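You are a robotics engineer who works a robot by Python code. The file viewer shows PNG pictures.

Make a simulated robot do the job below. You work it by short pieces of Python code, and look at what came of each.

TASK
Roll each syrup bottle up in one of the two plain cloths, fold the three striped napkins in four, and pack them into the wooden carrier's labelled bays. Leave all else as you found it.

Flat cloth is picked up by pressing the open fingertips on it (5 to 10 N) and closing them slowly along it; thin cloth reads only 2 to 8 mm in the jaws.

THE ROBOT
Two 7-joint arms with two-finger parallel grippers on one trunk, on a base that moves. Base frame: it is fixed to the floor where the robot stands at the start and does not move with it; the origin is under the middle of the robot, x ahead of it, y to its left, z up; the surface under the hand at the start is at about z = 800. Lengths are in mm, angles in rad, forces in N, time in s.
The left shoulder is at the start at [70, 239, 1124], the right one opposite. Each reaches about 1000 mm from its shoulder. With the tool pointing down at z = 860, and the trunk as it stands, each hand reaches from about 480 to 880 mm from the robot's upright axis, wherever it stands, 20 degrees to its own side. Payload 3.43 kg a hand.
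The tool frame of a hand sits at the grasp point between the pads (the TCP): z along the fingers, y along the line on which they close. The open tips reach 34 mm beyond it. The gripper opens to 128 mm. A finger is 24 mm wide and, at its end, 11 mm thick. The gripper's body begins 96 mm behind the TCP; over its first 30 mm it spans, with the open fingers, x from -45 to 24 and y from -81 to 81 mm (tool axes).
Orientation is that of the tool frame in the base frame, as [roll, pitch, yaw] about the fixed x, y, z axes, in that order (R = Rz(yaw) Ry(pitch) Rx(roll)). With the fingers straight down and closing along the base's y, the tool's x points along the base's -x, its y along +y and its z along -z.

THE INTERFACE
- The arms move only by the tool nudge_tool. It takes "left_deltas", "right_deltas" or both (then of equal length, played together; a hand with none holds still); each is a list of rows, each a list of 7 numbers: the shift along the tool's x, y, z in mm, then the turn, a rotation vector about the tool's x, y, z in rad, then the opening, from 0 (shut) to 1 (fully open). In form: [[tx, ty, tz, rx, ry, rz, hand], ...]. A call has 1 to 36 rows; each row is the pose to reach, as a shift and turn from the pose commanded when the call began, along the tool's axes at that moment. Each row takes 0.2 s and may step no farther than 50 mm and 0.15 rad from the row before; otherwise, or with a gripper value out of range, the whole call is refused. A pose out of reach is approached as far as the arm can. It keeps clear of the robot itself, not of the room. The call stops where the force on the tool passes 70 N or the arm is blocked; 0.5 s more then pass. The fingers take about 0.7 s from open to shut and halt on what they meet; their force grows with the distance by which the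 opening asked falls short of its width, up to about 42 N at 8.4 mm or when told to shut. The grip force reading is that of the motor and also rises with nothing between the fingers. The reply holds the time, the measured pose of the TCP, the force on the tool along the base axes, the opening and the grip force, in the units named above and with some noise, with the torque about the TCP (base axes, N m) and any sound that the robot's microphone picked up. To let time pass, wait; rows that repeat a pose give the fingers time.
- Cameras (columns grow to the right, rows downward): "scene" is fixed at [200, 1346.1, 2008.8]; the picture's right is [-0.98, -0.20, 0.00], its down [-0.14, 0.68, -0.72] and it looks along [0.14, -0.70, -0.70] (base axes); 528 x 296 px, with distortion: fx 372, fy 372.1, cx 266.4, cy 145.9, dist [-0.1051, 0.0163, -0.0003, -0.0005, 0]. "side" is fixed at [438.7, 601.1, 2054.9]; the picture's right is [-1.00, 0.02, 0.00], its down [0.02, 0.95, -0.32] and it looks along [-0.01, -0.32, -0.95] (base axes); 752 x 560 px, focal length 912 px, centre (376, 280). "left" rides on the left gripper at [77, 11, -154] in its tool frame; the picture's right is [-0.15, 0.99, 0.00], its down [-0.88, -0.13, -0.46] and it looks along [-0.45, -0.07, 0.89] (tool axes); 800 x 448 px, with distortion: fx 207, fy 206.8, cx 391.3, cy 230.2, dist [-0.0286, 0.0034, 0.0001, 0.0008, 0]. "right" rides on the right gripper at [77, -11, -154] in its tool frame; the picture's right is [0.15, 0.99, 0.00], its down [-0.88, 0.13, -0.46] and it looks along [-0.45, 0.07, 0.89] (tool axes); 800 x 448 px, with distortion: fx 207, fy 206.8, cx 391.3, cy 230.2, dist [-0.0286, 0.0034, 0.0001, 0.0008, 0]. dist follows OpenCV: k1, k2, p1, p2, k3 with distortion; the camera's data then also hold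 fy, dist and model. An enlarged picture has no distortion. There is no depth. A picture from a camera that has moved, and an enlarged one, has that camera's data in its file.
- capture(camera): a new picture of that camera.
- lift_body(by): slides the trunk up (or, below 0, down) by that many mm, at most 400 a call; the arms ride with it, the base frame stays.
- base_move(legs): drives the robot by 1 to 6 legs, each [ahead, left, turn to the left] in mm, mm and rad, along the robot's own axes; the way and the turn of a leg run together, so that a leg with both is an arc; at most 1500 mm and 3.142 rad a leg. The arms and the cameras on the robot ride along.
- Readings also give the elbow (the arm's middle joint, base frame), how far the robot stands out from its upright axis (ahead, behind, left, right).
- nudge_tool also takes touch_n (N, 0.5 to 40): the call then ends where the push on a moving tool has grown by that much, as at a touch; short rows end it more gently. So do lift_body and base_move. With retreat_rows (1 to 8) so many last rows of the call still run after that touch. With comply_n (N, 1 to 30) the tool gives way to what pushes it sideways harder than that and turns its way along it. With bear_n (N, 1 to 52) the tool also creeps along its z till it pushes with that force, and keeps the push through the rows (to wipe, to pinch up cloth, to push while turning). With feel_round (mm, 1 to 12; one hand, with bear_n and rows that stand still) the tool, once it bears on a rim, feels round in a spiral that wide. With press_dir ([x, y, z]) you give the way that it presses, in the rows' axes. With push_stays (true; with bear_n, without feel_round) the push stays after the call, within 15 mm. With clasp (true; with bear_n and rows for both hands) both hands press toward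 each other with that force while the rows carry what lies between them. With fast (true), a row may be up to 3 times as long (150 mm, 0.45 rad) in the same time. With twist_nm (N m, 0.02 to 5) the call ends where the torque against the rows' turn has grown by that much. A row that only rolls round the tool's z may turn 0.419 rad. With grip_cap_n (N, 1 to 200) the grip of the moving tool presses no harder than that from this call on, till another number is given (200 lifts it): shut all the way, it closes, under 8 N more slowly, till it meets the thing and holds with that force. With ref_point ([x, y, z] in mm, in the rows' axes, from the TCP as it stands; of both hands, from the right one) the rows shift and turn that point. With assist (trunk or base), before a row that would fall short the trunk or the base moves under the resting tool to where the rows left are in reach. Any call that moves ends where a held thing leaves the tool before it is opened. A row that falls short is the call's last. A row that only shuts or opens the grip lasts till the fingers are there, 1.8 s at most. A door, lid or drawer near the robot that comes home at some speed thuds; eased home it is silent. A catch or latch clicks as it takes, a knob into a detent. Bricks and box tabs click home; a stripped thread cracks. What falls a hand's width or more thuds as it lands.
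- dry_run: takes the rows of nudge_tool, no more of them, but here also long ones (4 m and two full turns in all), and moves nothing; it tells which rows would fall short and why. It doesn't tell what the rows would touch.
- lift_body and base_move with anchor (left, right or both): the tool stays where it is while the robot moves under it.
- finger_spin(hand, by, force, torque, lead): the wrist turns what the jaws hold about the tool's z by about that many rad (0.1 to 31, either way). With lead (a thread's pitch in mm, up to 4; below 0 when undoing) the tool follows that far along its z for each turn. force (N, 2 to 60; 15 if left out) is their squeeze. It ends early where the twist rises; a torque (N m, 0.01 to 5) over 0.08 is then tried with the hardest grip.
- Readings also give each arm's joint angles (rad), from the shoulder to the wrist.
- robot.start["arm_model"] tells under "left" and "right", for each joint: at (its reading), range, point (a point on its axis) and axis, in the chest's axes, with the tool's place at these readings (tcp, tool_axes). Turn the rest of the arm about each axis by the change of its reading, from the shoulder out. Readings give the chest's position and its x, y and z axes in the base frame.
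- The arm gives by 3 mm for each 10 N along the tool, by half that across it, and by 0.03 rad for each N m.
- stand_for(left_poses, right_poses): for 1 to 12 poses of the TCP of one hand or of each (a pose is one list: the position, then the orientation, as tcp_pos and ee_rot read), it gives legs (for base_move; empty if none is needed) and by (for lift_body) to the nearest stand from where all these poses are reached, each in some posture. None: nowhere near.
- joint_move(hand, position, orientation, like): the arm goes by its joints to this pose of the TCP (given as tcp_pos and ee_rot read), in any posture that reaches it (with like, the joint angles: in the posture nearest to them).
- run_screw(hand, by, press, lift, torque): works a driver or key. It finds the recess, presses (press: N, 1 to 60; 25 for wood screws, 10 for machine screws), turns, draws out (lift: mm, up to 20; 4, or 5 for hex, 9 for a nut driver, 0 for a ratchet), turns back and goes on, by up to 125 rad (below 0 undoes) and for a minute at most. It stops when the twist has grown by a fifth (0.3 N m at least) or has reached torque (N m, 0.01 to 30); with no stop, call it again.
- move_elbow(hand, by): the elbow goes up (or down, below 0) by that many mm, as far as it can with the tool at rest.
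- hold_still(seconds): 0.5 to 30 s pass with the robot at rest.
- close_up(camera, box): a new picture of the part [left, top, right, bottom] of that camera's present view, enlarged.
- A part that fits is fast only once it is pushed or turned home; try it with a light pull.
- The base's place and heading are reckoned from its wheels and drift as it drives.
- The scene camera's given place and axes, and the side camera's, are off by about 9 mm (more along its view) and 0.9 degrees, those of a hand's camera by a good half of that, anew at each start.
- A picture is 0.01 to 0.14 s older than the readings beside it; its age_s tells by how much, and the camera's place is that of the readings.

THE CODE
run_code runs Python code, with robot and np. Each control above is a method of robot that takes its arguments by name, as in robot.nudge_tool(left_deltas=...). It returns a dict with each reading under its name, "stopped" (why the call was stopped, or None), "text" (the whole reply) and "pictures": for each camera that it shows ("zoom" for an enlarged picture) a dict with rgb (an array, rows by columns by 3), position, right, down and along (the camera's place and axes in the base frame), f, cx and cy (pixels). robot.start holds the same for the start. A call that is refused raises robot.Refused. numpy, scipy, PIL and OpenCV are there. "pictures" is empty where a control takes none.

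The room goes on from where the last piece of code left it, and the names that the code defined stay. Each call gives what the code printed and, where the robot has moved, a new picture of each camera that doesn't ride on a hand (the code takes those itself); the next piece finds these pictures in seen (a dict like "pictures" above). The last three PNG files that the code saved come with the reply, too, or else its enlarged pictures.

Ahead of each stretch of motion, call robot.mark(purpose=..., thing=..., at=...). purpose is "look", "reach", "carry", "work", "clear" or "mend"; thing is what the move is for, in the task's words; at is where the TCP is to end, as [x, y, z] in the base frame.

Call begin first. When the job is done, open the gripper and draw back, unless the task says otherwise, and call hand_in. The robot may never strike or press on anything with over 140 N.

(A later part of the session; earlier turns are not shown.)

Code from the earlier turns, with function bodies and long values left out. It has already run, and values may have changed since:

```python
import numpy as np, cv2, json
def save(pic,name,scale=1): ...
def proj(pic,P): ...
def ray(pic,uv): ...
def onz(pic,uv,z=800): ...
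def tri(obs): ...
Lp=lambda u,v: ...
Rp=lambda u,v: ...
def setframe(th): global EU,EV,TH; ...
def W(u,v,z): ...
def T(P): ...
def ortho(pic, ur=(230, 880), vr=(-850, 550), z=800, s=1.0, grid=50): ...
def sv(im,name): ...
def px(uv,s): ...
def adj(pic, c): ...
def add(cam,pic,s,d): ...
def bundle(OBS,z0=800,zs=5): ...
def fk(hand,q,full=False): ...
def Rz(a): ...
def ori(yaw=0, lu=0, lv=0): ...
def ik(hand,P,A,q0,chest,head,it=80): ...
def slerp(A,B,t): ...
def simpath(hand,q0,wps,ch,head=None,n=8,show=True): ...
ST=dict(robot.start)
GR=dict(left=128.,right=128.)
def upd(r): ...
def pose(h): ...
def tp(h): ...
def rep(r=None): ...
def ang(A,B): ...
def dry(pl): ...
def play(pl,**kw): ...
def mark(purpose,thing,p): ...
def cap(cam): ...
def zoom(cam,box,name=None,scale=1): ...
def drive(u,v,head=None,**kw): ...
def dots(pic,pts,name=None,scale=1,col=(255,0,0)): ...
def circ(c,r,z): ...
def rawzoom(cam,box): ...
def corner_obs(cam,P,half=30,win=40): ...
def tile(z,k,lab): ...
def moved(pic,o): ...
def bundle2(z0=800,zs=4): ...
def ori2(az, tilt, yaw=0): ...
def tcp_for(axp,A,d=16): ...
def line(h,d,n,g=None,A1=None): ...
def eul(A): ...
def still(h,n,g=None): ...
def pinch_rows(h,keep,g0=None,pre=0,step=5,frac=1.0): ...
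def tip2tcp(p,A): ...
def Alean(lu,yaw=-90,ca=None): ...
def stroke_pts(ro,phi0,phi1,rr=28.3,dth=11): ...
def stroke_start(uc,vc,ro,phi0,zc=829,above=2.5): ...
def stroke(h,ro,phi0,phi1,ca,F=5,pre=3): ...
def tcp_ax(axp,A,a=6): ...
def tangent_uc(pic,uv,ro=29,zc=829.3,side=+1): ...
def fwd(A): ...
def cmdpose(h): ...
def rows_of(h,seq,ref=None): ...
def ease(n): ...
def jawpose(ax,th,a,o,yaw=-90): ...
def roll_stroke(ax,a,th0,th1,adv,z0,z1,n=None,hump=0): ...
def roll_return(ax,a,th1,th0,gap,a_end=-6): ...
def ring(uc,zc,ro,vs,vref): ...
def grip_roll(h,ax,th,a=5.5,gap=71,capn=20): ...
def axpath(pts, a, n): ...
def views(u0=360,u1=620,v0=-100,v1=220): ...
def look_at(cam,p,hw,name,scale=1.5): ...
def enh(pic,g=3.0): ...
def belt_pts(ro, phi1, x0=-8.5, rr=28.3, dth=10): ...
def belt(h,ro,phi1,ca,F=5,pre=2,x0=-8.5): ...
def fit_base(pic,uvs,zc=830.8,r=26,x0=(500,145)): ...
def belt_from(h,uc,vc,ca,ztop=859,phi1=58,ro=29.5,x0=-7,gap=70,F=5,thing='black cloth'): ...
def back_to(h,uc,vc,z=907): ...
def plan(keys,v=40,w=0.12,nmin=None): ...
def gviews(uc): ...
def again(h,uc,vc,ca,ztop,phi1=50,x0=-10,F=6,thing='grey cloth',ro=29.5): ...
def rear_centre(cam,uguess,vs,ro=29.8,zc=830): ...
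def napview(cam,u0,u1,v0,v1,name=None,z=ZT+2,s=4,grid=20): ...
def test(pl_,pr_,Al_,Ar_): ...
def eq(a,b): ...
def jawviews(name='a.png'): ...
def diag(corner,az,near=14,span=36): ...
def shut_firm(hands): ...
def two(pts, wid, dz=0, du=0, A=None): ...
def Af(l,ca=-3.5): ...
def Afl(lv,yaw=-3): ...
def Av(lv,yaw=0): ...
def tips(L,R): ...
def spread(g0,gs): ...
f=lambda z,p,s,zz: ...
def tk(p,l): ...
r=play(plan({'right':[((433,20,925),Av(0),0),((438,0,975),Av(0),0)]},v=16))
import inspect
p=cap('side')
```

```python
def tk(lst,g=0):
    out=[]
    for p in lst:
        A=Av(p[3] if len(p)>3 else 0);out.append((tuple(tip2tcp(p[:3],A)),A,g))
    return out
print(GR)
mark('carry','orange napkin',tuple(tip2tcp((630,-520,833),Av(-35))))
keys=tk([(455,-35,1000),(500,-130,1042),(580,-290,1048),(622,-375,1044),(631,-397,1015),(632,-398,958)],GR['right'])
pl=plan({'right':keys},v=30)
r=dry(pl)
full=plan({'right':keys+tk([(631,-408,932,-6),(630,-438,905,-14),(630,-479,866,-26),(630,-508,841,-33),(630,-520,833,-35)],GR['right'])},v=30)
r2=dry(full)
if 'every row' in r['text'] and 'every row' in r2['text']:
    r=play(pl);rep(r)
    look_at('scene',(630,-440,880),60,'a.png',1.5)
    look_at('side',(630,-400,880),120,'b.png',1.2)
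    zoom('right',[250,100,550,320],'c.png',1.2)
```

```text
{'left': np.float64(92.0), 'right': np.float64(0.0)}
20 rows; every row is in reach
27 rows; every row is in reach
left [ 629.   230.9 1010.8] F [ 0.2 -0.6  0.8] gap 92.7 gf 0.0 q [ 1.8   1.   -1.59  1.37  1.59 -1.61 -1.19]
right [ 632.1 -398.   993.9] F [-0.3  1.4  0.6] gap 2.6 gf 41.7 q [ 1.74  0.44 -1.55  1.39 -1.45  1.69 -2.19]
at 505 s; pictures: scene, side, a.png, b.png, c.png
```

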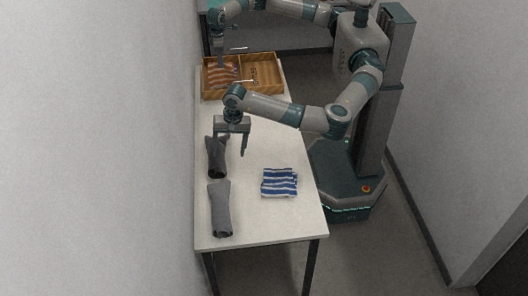

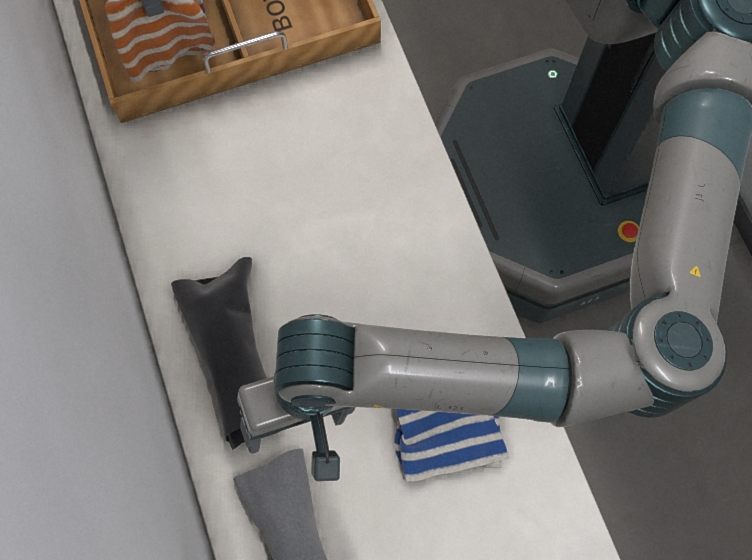

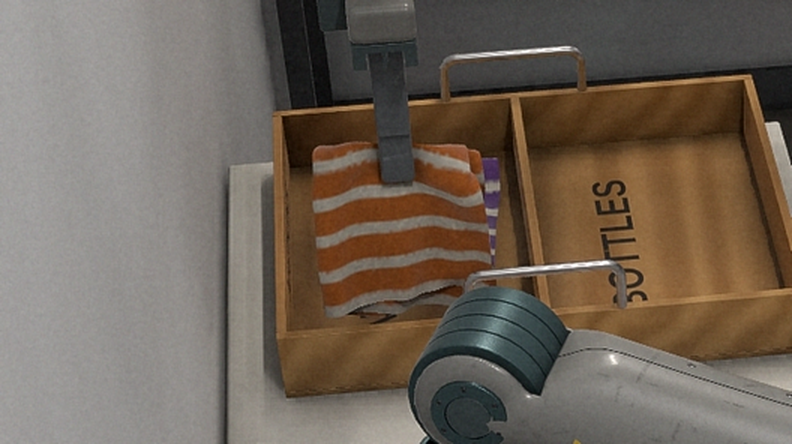

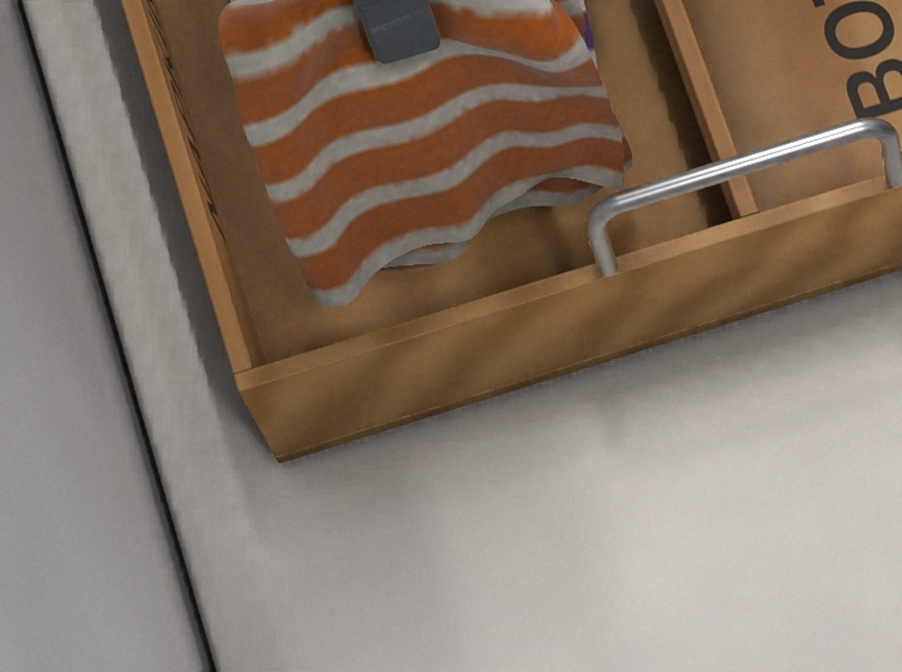

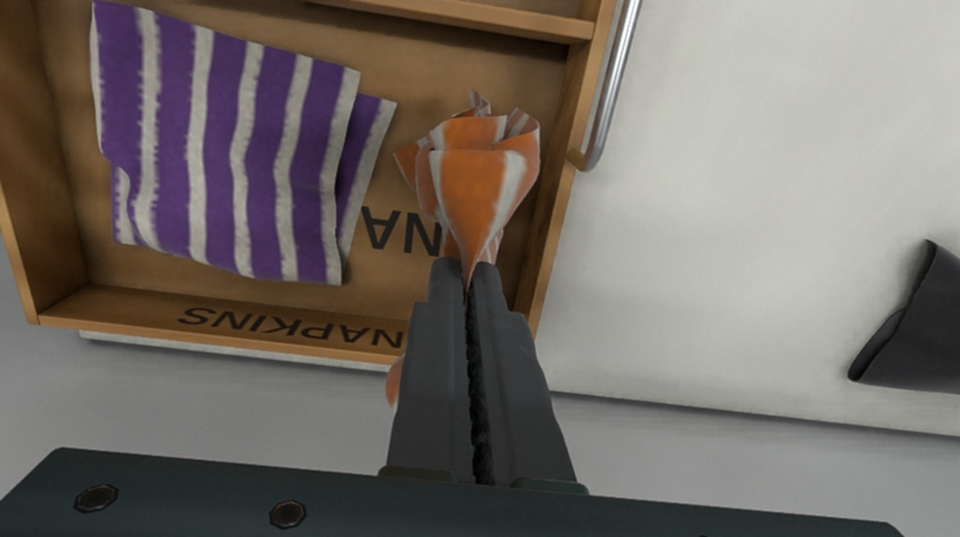

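```python
pl=plan({'right':tk([(631,-410,932,-6),(630,-440,905,-14),(630,-481,866,-26),(630,-510,841,-33),(630,-522,832,-35)],GR['right'])},v=16,w=0.08)
r=dry(pl)
r=play(pl,touch_n=5);rep(r)
look_at('scene',(630,-470,850),60,'a.png',1.5)
look_at('side',(630,-400,840),120,'b.png',1.2)
zoom('right',[250,100,550,320],'c.png',1.2)
```

```text
14 rows; every row is in reach
left [ 629.   230.3 1011.3] F [ 0.3 -0.6  1. ] gap 92.7 gf 0.0 q [ 1.8   0.99 -1.59  1.37  1.59 -1.61 -1.19]
right [ 629.8 -540.8  859.3] F [ 0.1  1.3 -0.5] gap 2.6 gf 42.1 q [ 1.34  0.85 -1.35  1.33 -1.17  1.32 -2.76]
at 514 s; pictures: scene, side, a.png, b.png, c.png
```

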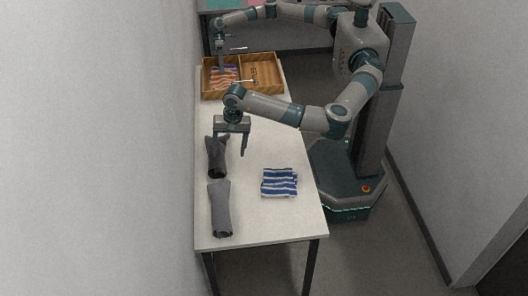

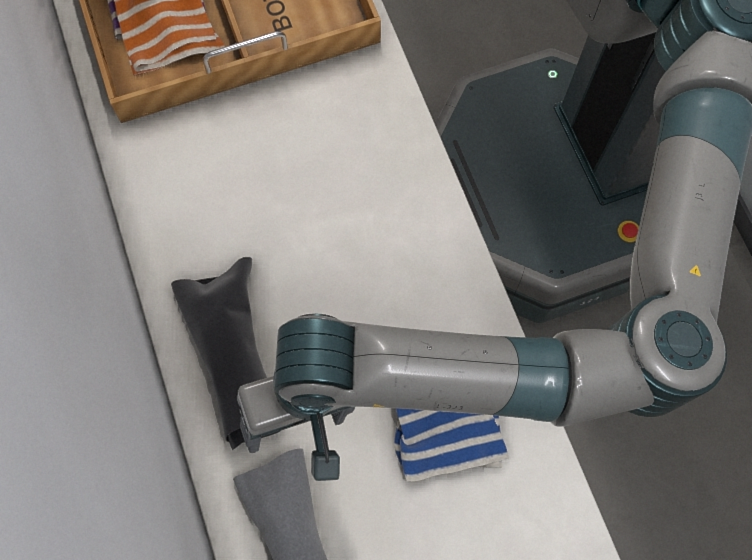

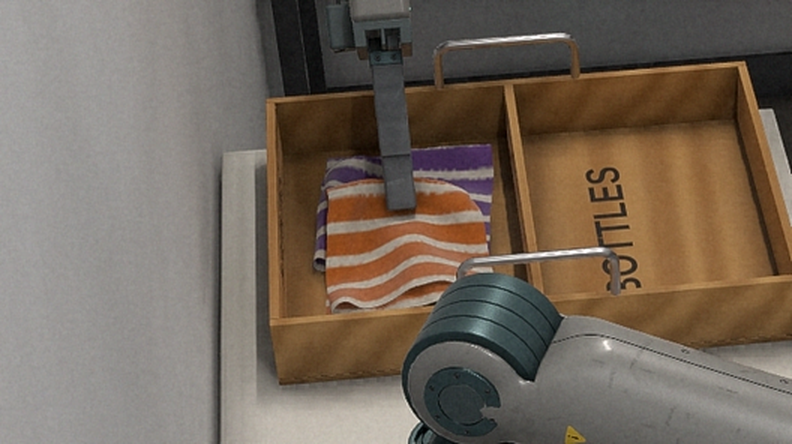

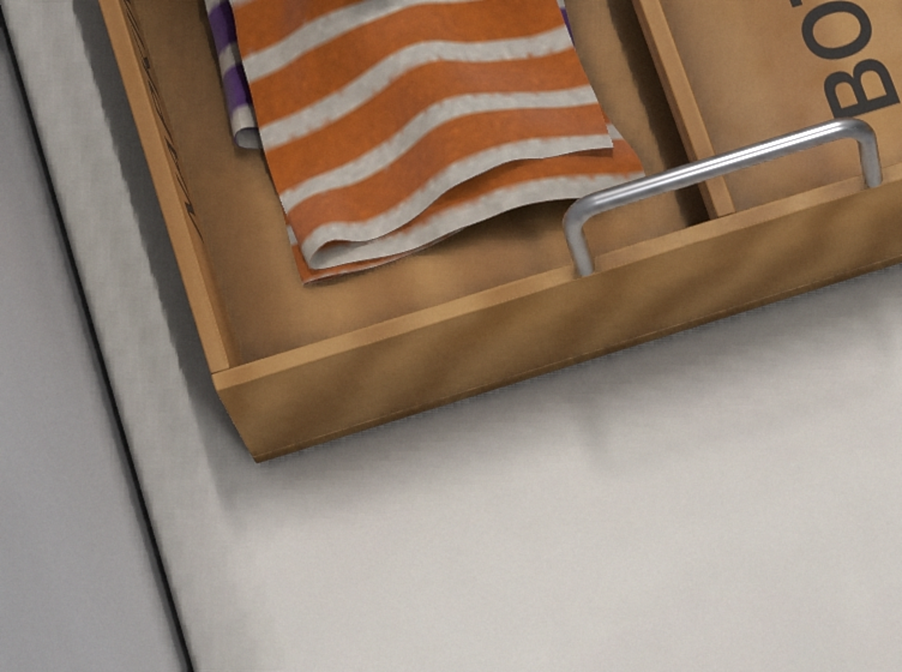

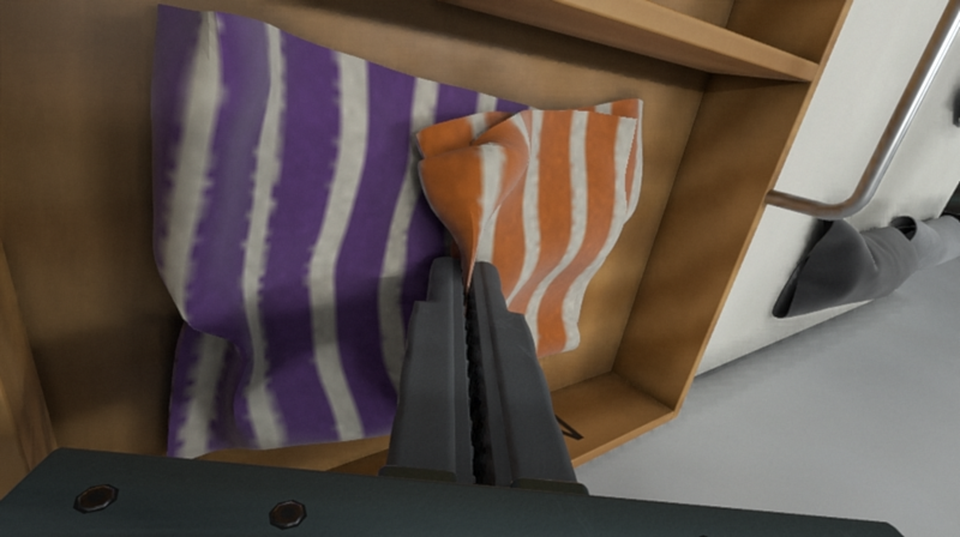

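```python
def dry2(keysL,keysR=None,v=120,w=0.3):
    k={'left':keysL}
    if keysR: k['right']=keysR
    return dry(plan(k,v=v,w=w))
park=[((620,-600,930),Av(-25),28),((600,-680,1030),Av(-5),43)]
for lu,lv in[(-10,0),(-15,0),(-15,8)]:
    A=ori(-90,lu,lv);print('lean',lu,lv)
    for nm,(u,v) in dict(black=(685,89),grey=(686,369)).items():
        print(nm);dry2([(tuple(tcp_for((u,v,950),A)),A,92),(tuple(tcp_for((u,v,831),A)),A,92),(tuple(tcp_for((u,v,960),A)),A,92)])
for u in(375,470):
  for lu,lv in[(0,0),(0,8)]:
    A=ori(-90,lu,lv);print('bay',u,lu,lv)
    kl=[((600,0,1010),A,60),(tuple(tcp_for((u+20,-300,985),A)),A,60),(tuple(tcp_for((u+20,-501,975),A)),A,60),(tuple(tcp_for((u,-501,841),A)),A,60)]
    kr=park+[park[-1]]*2
    dry2(kl,kr)
```

```text
lean -10 0
black
Traceback (most recent call last):
  File "code164", line 9, in <module>
    print(nm);dry2([(tuple(tcp_for((u,v,950),A)),A,92),(tuple(tcp_for((u,v,831),A)),A,92),(tuple(tcp_for((u,v,960),A)),A,92)])
              ~~~~^^^^^^^^^^^^^^^^^^^^^^^^^^^^^^^^^^^^^^^^^^^^^^^^^^^^^^^^^^^^^^^^^^^^^^^^^^^^^^^^^^^^^^^^^^^^^^^^^^^^^^^^^^^^
  File "code164", line 4, in dry2
    return dry(plan(k,v=v,w=w))
               ~~~~^^^^^^^^^^^
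  File "code45", line 4, in plan
    return _plan0(keys,v,w,1.0 if nmin is None else np.asarray(nmin,float))
  File "code9", line 48, in plan
    raise Exception('plan failed')
Exception: plan failed
at 514 s; pictures: none, as the robot has not moved
```

```python
def dry2(keysL,keysR=None,v=40,w=0.12):
    k={'left':keysL}
    if keysR: k['right']=keysR
    return dry(plan(k,v=v,w=w))
for lu,lv in[(-10,0),(-15,0),(-15,8)]:
    A=ori(-90,lu,lv);print('lean',lu,lv)
    for nm,(u,v) in dict(black=(685,89),grey=(686,369)).items():
        print(nm);dry2([(tuple(tcp_for((u,v,950),A)),A,92),(tuple(tcp_for((u,v,831),A)),A,92),(tuple(tcp_for((u,v,960),A)),A,92)])
for u in(375,470):
  for lu,lv in[(0,0),(0,8)]:
    A=ori(-90,lu,lv);print('bay',u,lu,lv)
    kl=[((600,0,1010),A,60),(tuple(tcp_for((u+20,-300,985),A)),A,60),(tuple(tcp_for((u+20,-501,975),A)),A,60),(tuple(tcp_for((u,-501,841),A)),A,60)]
    kr=park+[park[-1]]*2
    dry2(kl,kr)
```

```text
lean -10 0
black
12 rows; every row is in reach
grey
12 rows; every row is in reach
lean -15 0
black
12 rows; every row is in reach
grey
12 rows; every row is in reach
lean -15 8
black
12 rows; every row is in reach
grey
12 rows; every row is in reach
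bay 375 0 0
26 rows; every row is in reach
bay 375 0 8
25 rows; every row is in reach
bay 470 0 0
24 rows; every row is in reach
bay 470 0 8
24 rows; every row is in reach
at 514 s; pictures: scene, side
```

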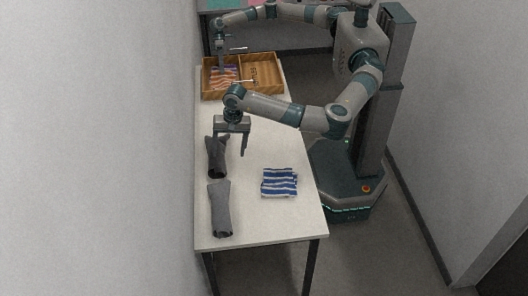

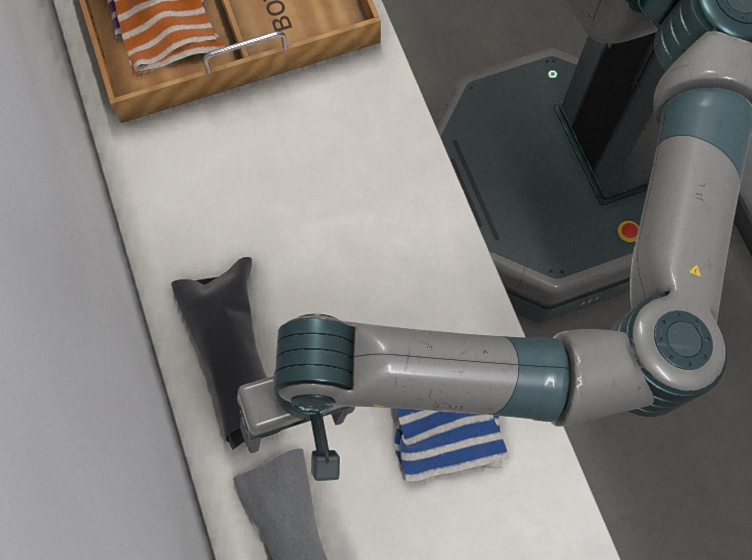

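```python
P,A=pose('right');p=T(P)
up=np.array([0,np.cos(np.radians(35)),np.sin(np.radians(35))])
back=np.array([0,-np.sin(np.radians(35)),np.cos(np.radians(35))])
p1=p+up*12.5
mark('clear','orange napkin',(600,-680,1030))
rows=[(W(*(p+up*12.5*k/3)),A,2.6+25.4*k/3) for k in(1,2,3)]
r=play({'right':rows+[rows[-1]]});rep(r)
p2=p1+back*14+np.array([0,-8,0]);p3=p1+back*40+np.array([0,-14,0])
keys=[(tuple(p2),Av(-35),28),(tuple(p3),Av(-32),28),((625,-600,945),Av(-22),32),((600,-680,1030),Av(-5),43)]
pl=plan({'right':keys},v=22,w=0.1);r=dry(pl)
if 'every row' in r['text']:
    r=play(pl);rep(r)
look_at('scene',(630,-470,850),60,'a.png',1.5)
zz=zoom('right',[300,100,600,330],'b.png',1.2)
sv(ortho(zz,(500,760),(-680,-320),822,s=2.5,grid=50),'c.png')
```

```text
left [ 628.9  230.4 1011.1] F [ 0.2 -0.6  0.8] gap 92.7 gf 0.1 q [ 1.8   0.99 -1.59  1.37  1.59 -1.61 -1.19]
right [ 629.8 -530.6  866.4] F [0.2 1.1 0.1] gap 27.6 gf 0.1 q [ 1.35  0.84 -1.35  1.35 -1.17  1.32 -2.73]
12 rows; every row is in reach
left [ 629.   230.3 1011.2] F [ 0.4 -1.   0.3] gap 92.7 gf 0.1 q [ 1.8   0.99 -1.59  1.37  1.59 -1.61 -1.19]
right [ 600.8 -679.9 1029.7] F [-0.6  1.1  0.4] gap 41.6 gf 0.1 q [ 1.73  0.91 -1.43  1.36 -1.44  1.81 -2.66]
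at 518 s; pictures: scene, side, a.png, b.png, c.png
```

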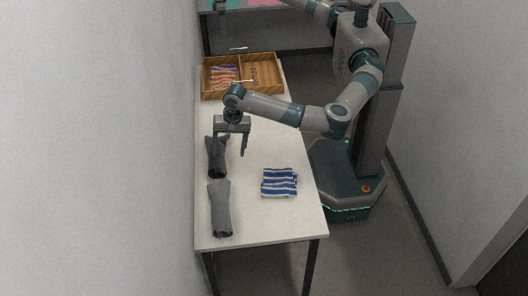

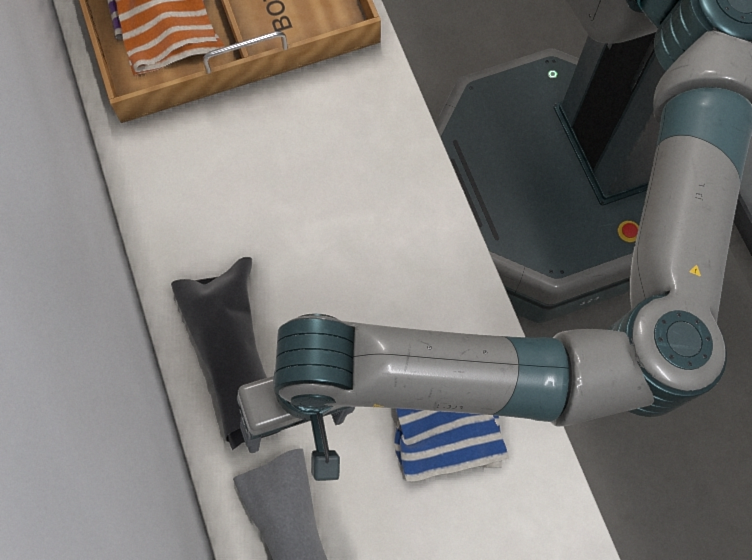

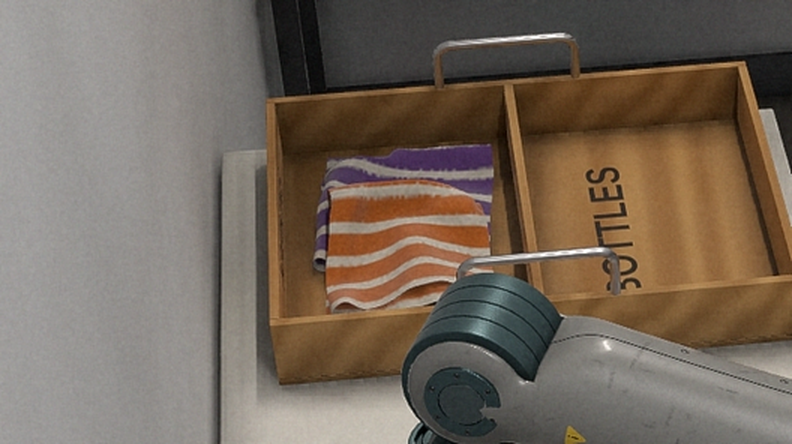

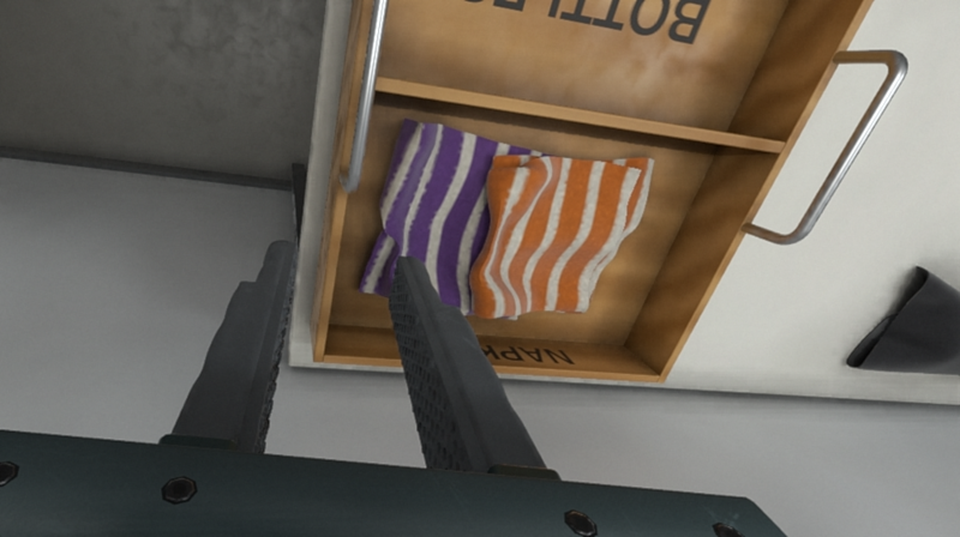

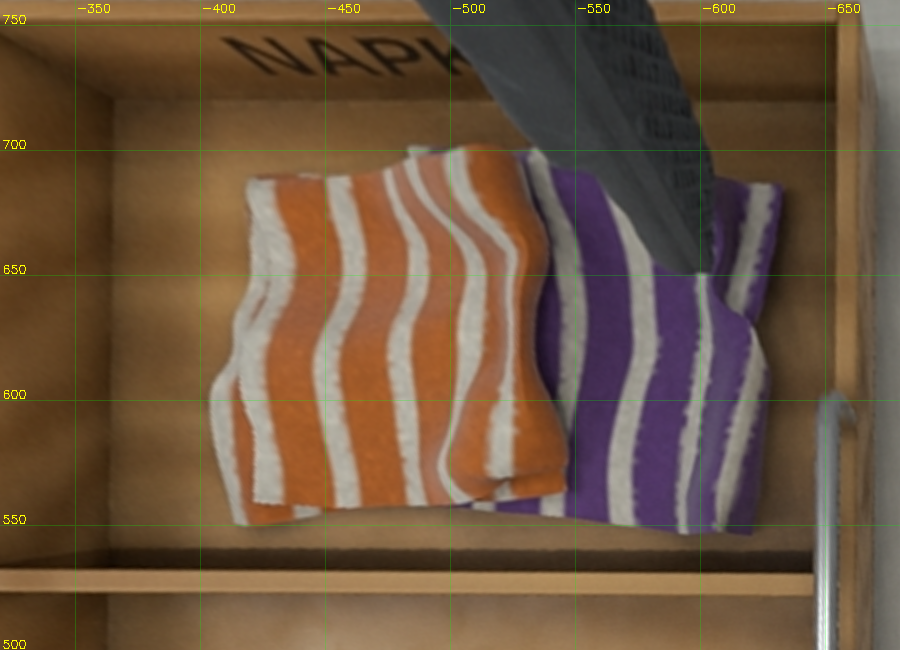

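```python
napview('side',600,780,-90,500,'a.png',z=840,s=2,grid=50)
p=cap('left');save(p,'b.png',1.3)
look_at('scene',(680,220,830),70,'c.png',1.6)
```

```text
at 518 s; pictures: a.png, b.png, c.png
```

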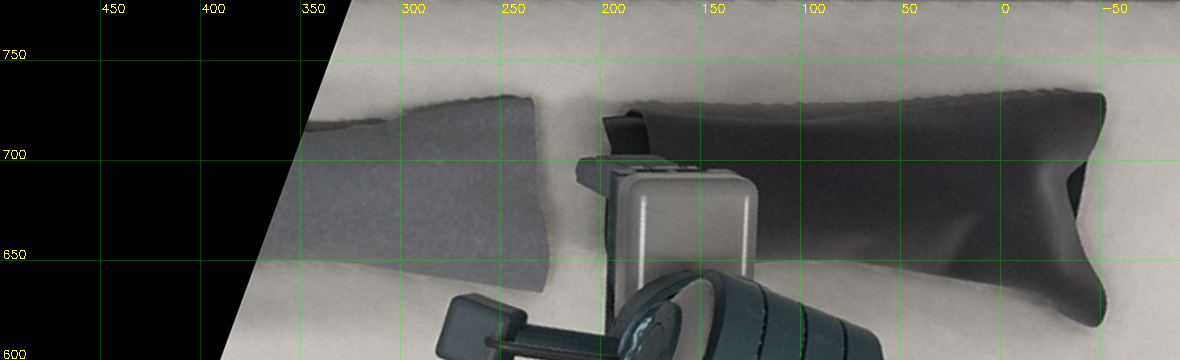

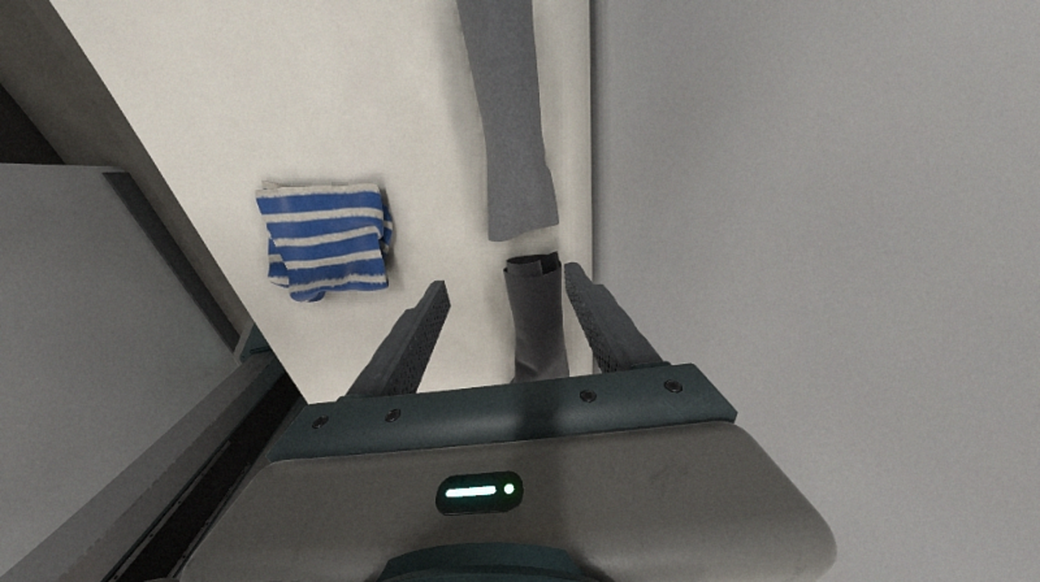

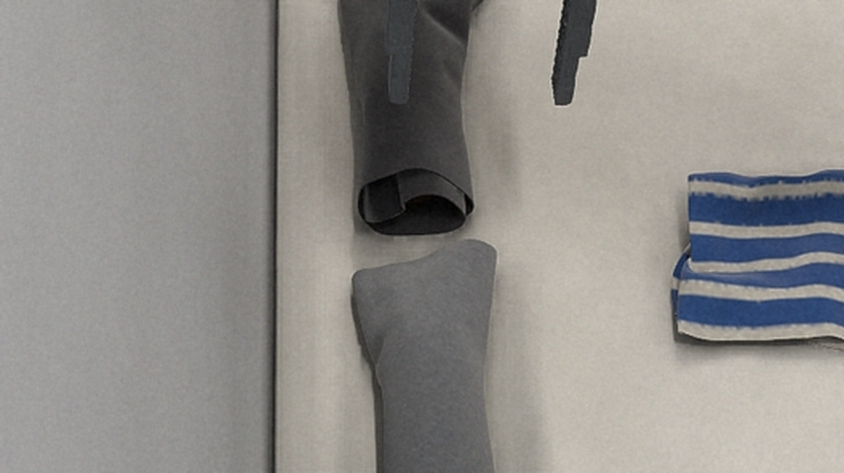

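```python
A0=ori(-90,0,0)
g=tcp_for((684.5,89,830),A0,14)
mark('reach','yellow syrup bottle rolled in the black cloth',tuple(g))
pl=plan({'left':[((668,130,965),ori(-90,-3),96),((684,91,915),A0,96),((684.5,89,880),A0,96),(tuple(g),A0,96)]},v=30)
r=dry(pl)
if 'every row' in r['text']:
    r=play(pl);rep(r)
    print(T(ST['left_wrist_torque']) if 'left_wrist_torque' in ST else [k for k in ST])
    look_at('scene',(685,100,840),45,'a.png',1.4)
    zoom('left',[260,110,540,330],'b.png',1.2)
```

```text
10 rows; every row is in reach
left [684.3  90.  843.3] F [0.5 0.9 0.3] gap 95.7 gf 0.0 q [ 1.55  0.67 -1.65  1.16  1.58 -1.48 -1.07]
right [ 600.5 -680.8 1029.9] F [-0.7  1.3  0.1] gap 41.6 gf 0.1 q [ 1.73  0.92 -1.43  1.36 -1.44  1.81 -2.66]
[-0.17  0.09  0.  ]
at 521 s; pictures: scene, side, a.png, b.png
```

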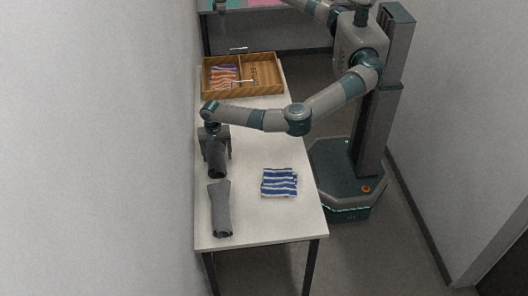

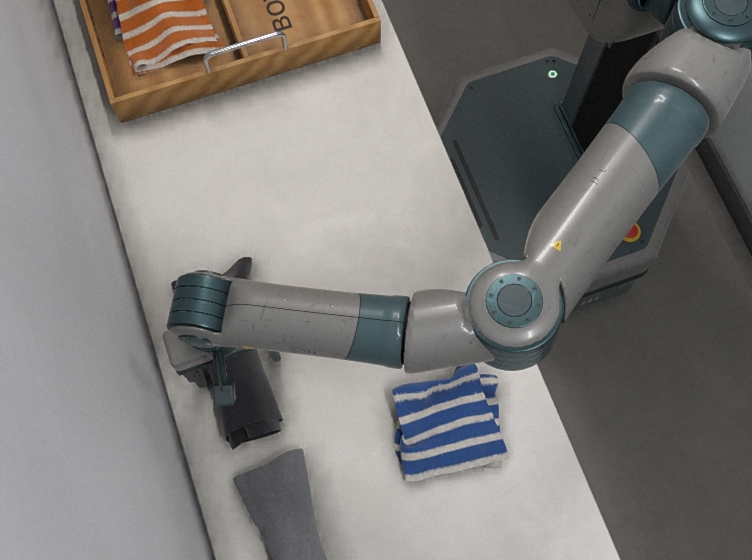

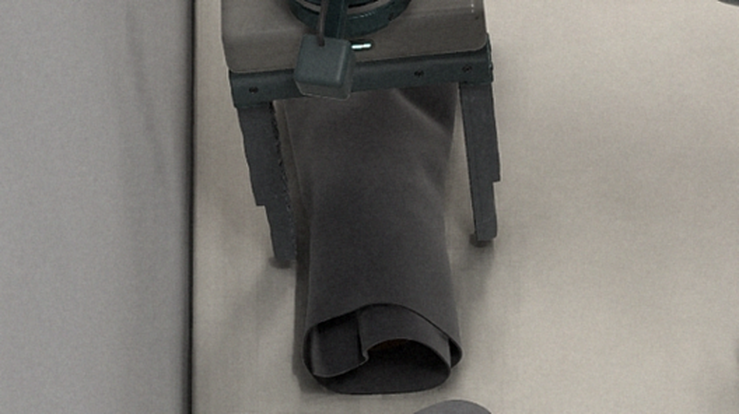

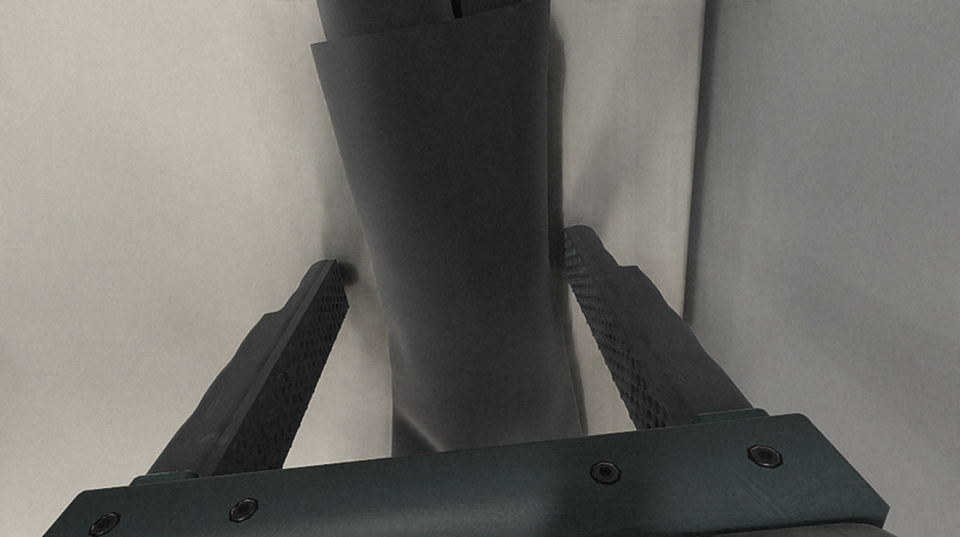

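```python
tq0=T(ST['left_wrist_torque']);f0=T(ST['left_wrist_force'])
P,A=pose('left')
r=play({'left':[(P,A,g) for g in(82,70,62,56,45,0)]});rep(r);print('tq',T(ST['left_wrist_torque'])-tq0)
if ST['left_finger_gap']>50 and np.linalg.norm(T(ST['left_wrist_force'])-f0)<12:
    mark('carry','yellow syrup bottle rolled in the black cloth',(378,-480,855))
    r=play(plan({'left':[((681,88,870),A0,0),((672,82,905),A0,0)]},v=14));rep(r);print('tq',T(ST['left_wrist_torque'])-tq0)
look_at('scene',(680,100,870),45,'a.png',1.4)
zoom('left',[260,90,540,330],'b.png',1.2)
look_at('side',(680,80,870),110,'c.png',1.2)
```

```text
left [685.5  90.  843.8] F [ 0.1 -0.3  0.6] gap 56.4 gf 42.2 q [ 1.55  0.66 -1.65  1.15  1.59 -1.48 -1.08]
right [ 600.5 -680.8 1029.9] F [-0.5  1.4  0.2] gap 41.6 gf 0.1 q [ 1.73  0.92 -1.43  1.36 -1.44  1.81 -2.66]
tq [ 0.18 -0.13  0.01]
left [671.1  82.3 904.4] F [ 0.4 -0.4 -5.8] gap 56.4 gf 42.2 q [ 1.62  0.69 -1.61  1.24  1.61 -1.58 -1.02]
right [ 600.7 -680.7 1029.9] F [-0.3  1.8  0.2] gap 41.6 gf 0.1 q [ 1.73  0.92 -1.43  1.36 -1.44  1.81 -2.66]
tq [ 0.26  0.01 -0.01]
at 525 s; pictures: scene, side, a.png, b.png, c.png
```

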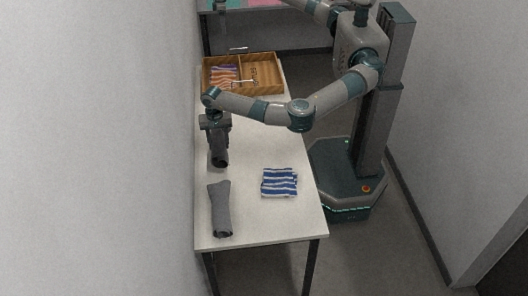

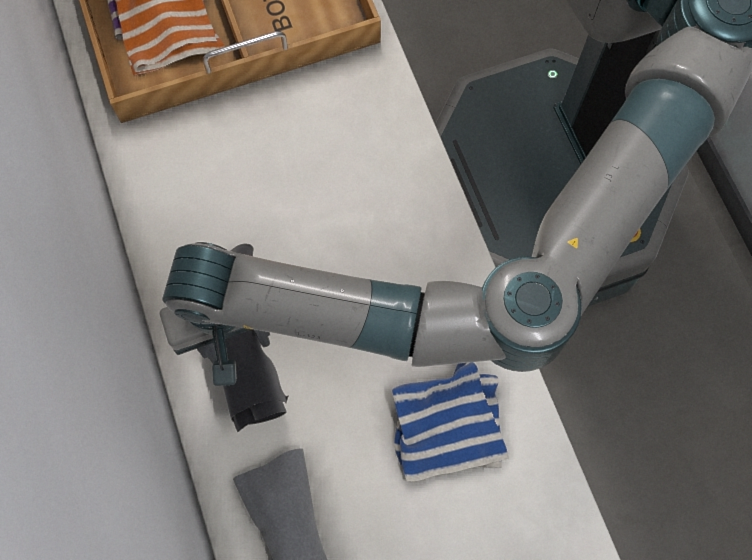

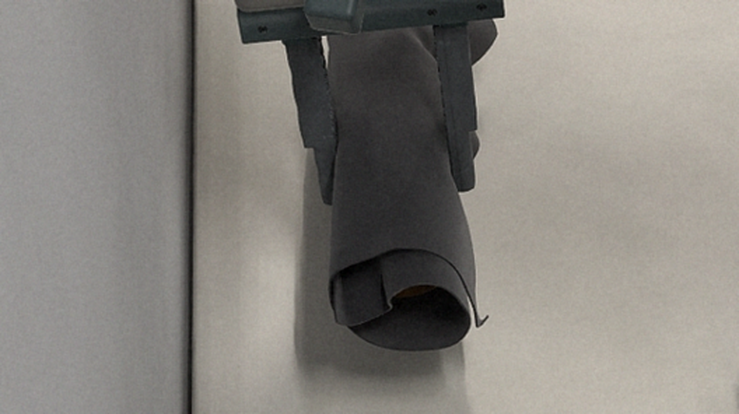

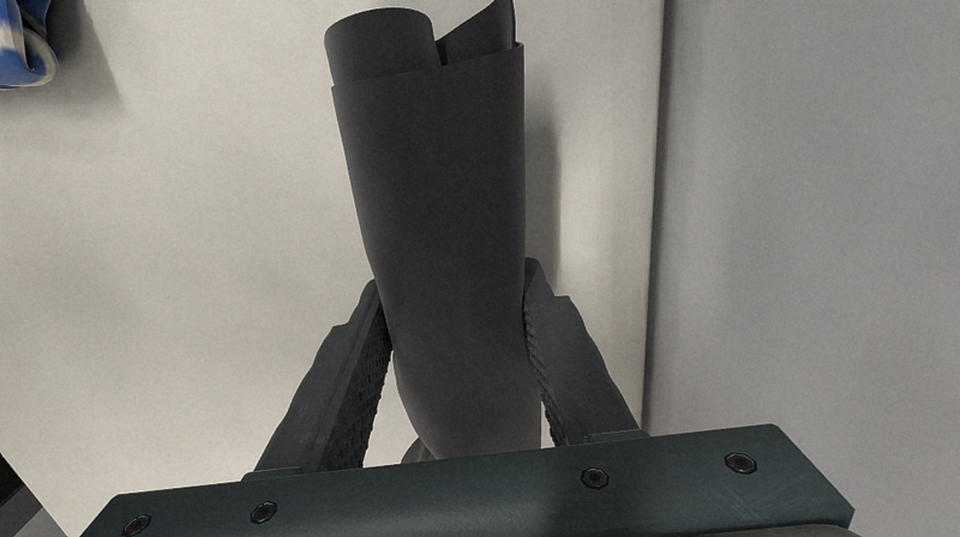

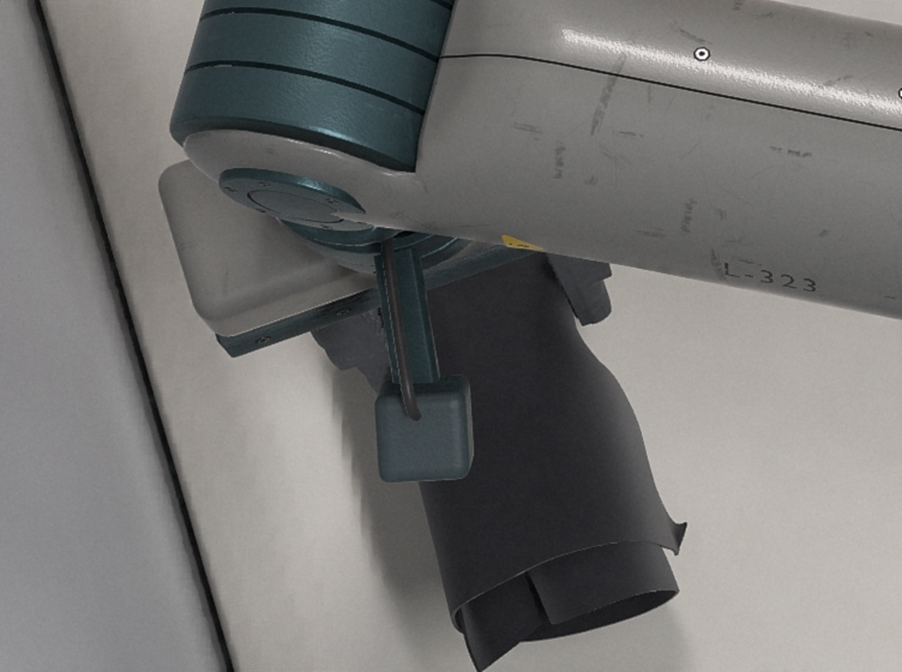

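```python
zs=look_at('scene',(680,100,870),45,'a.png',1.4)
zd=look_at('side',(680,80,870),110,'c.png',1.2)
print(zs['rgb'].shape,zd['rgb'].shape)
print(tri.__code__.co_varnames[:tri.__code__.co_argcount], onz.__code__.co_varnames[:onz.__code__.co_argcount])
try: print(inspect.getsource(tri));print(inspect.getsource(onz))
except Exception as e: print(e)
```

```text
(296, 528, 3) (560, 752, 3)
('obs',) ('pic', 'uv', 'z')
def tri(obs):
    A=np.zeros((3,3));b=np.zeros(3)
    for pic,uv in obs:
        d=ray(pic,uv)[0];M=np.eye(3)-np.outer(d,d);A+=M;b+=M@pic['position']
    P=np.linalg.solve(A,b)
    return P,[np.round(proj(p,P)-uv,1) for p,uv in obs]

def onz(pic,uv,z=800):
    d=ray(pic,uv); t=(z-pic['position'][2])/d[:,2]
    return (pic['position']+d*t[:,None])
at 525 s; pictures: a.png, c.png
```

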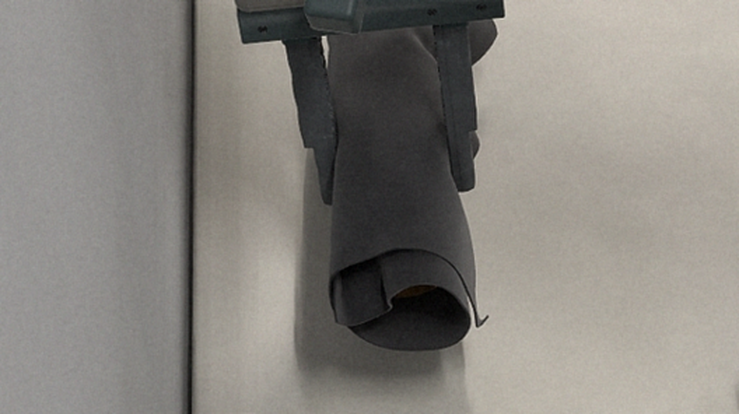

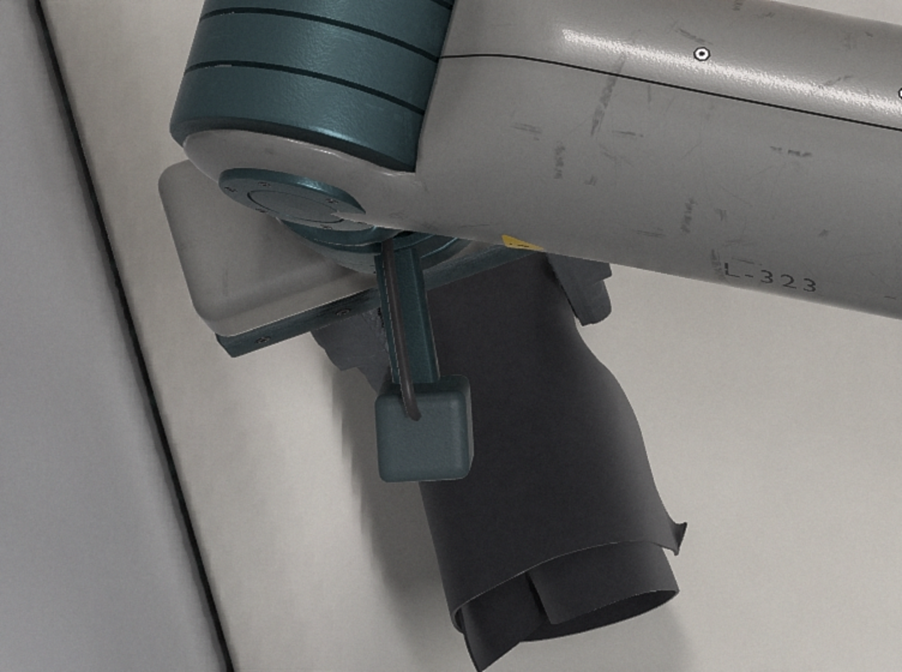

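```python
def t2(a,b,sa=1.4,sb=1.2):
    P,e=tri([(zs,np.array(a)/sa),(zd,np.array(b)/sb)]);return (T(P)-tp('left')).round(1),e
print('tail bend',t2((479,326),(679,554)))
print('tail tip',t2((488,316),(686,524)))
print('inner start',t2((390,309),(552,623)))
print('far loop',t2((337,323),(478,670)))
# neck-side flare
look_at('scene',(660,-20,880),30,'a.png',1.4)
look_at('side',(660,-40,880),60,'b.png',1.0)
```

```text
tail bend (array([-36.7,  84.5, -56.3]), [array([-0.3,  0. ]), array([ 0.6, -0.2])])
tail tip (array([-41.8,  75.2, -59.7]), [array([-0.2,  0. ]), array([ 0.4, -0.1])])
inner start (array([  6. ,  99.3, -20.2]), [array([-0.6,  0. ]), array([ 1.1, -0.4])])
far loop (array([ 32.2, 105.5, -19.5]), [array([-0.3,  0. ]), array([ 0.5, -0.2])])
at 525 s; pictures: a.png, b.png
```

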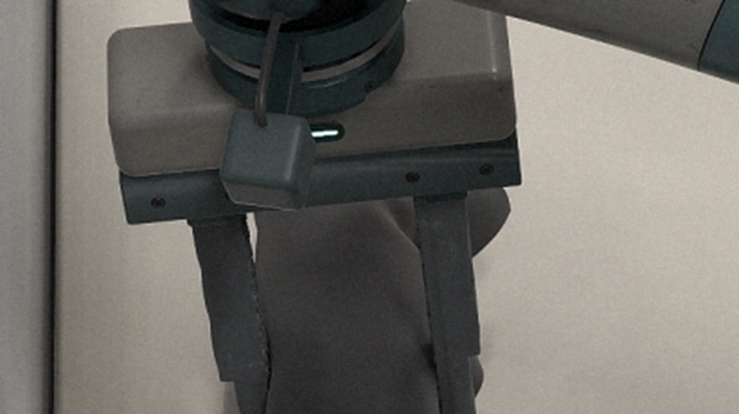

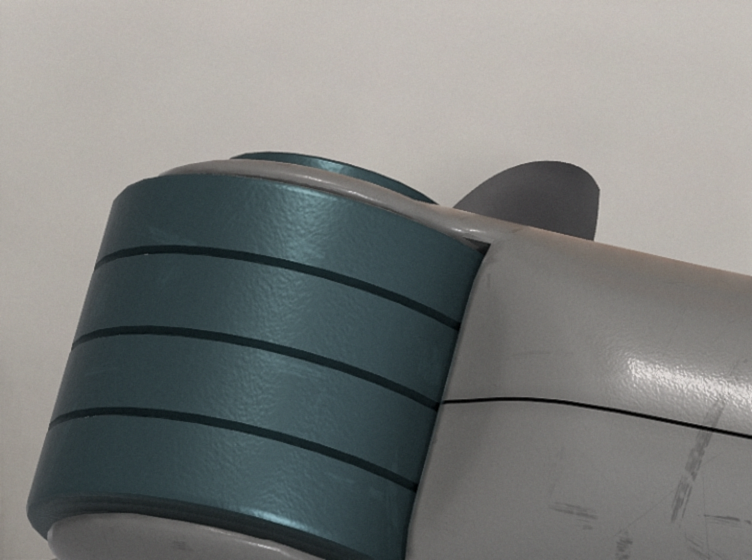

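```python
keys=[((630,30,952),A0,0),((510,-130,982),A0,0),((432,-310,980),A0,0),((420,-440,968),A0,0),((418,-481,938),A0,0)]
pl=plan({'left':keys},v=28)
low=[((416,-481,890),A0,0),((410,-481,868),ori(-90,-2),0),((394,-481,859),ori(-90,-5),0),((378,-481,854),ori(-90,-7),0)]
r=dry(plan({'left':keys+low},v=28))
if 'every row' in r['text']:
    r=play(pl);rep(r)
look_at('scene',(430,-490,870),55,'a.png',1.5)
look_at('side',(430,-400,870),110,'b.png',1.2)
zoom('right',[300,30,620,260],'c.png',1.2)
```

```text
30 rows; every row is in reach
left [ 416.9 -480.8  933.7] F [ 0.5 -0.1 -5.3] gap 56.4 gf 41.8 q [ 1.73 -0.22 -1.61  1.48  1.72 -1.52  0.12]
right [ 600.6 -681.7 1029.4] F [-0.1  1.3  0.3] gap 41.6 gf 0.1 q [ 1.75  0.92 -1.46  1.36 -1.43  1.8  -2.66]
at 531 s; pictures: scene, side, a.png, b.png, c.png
```

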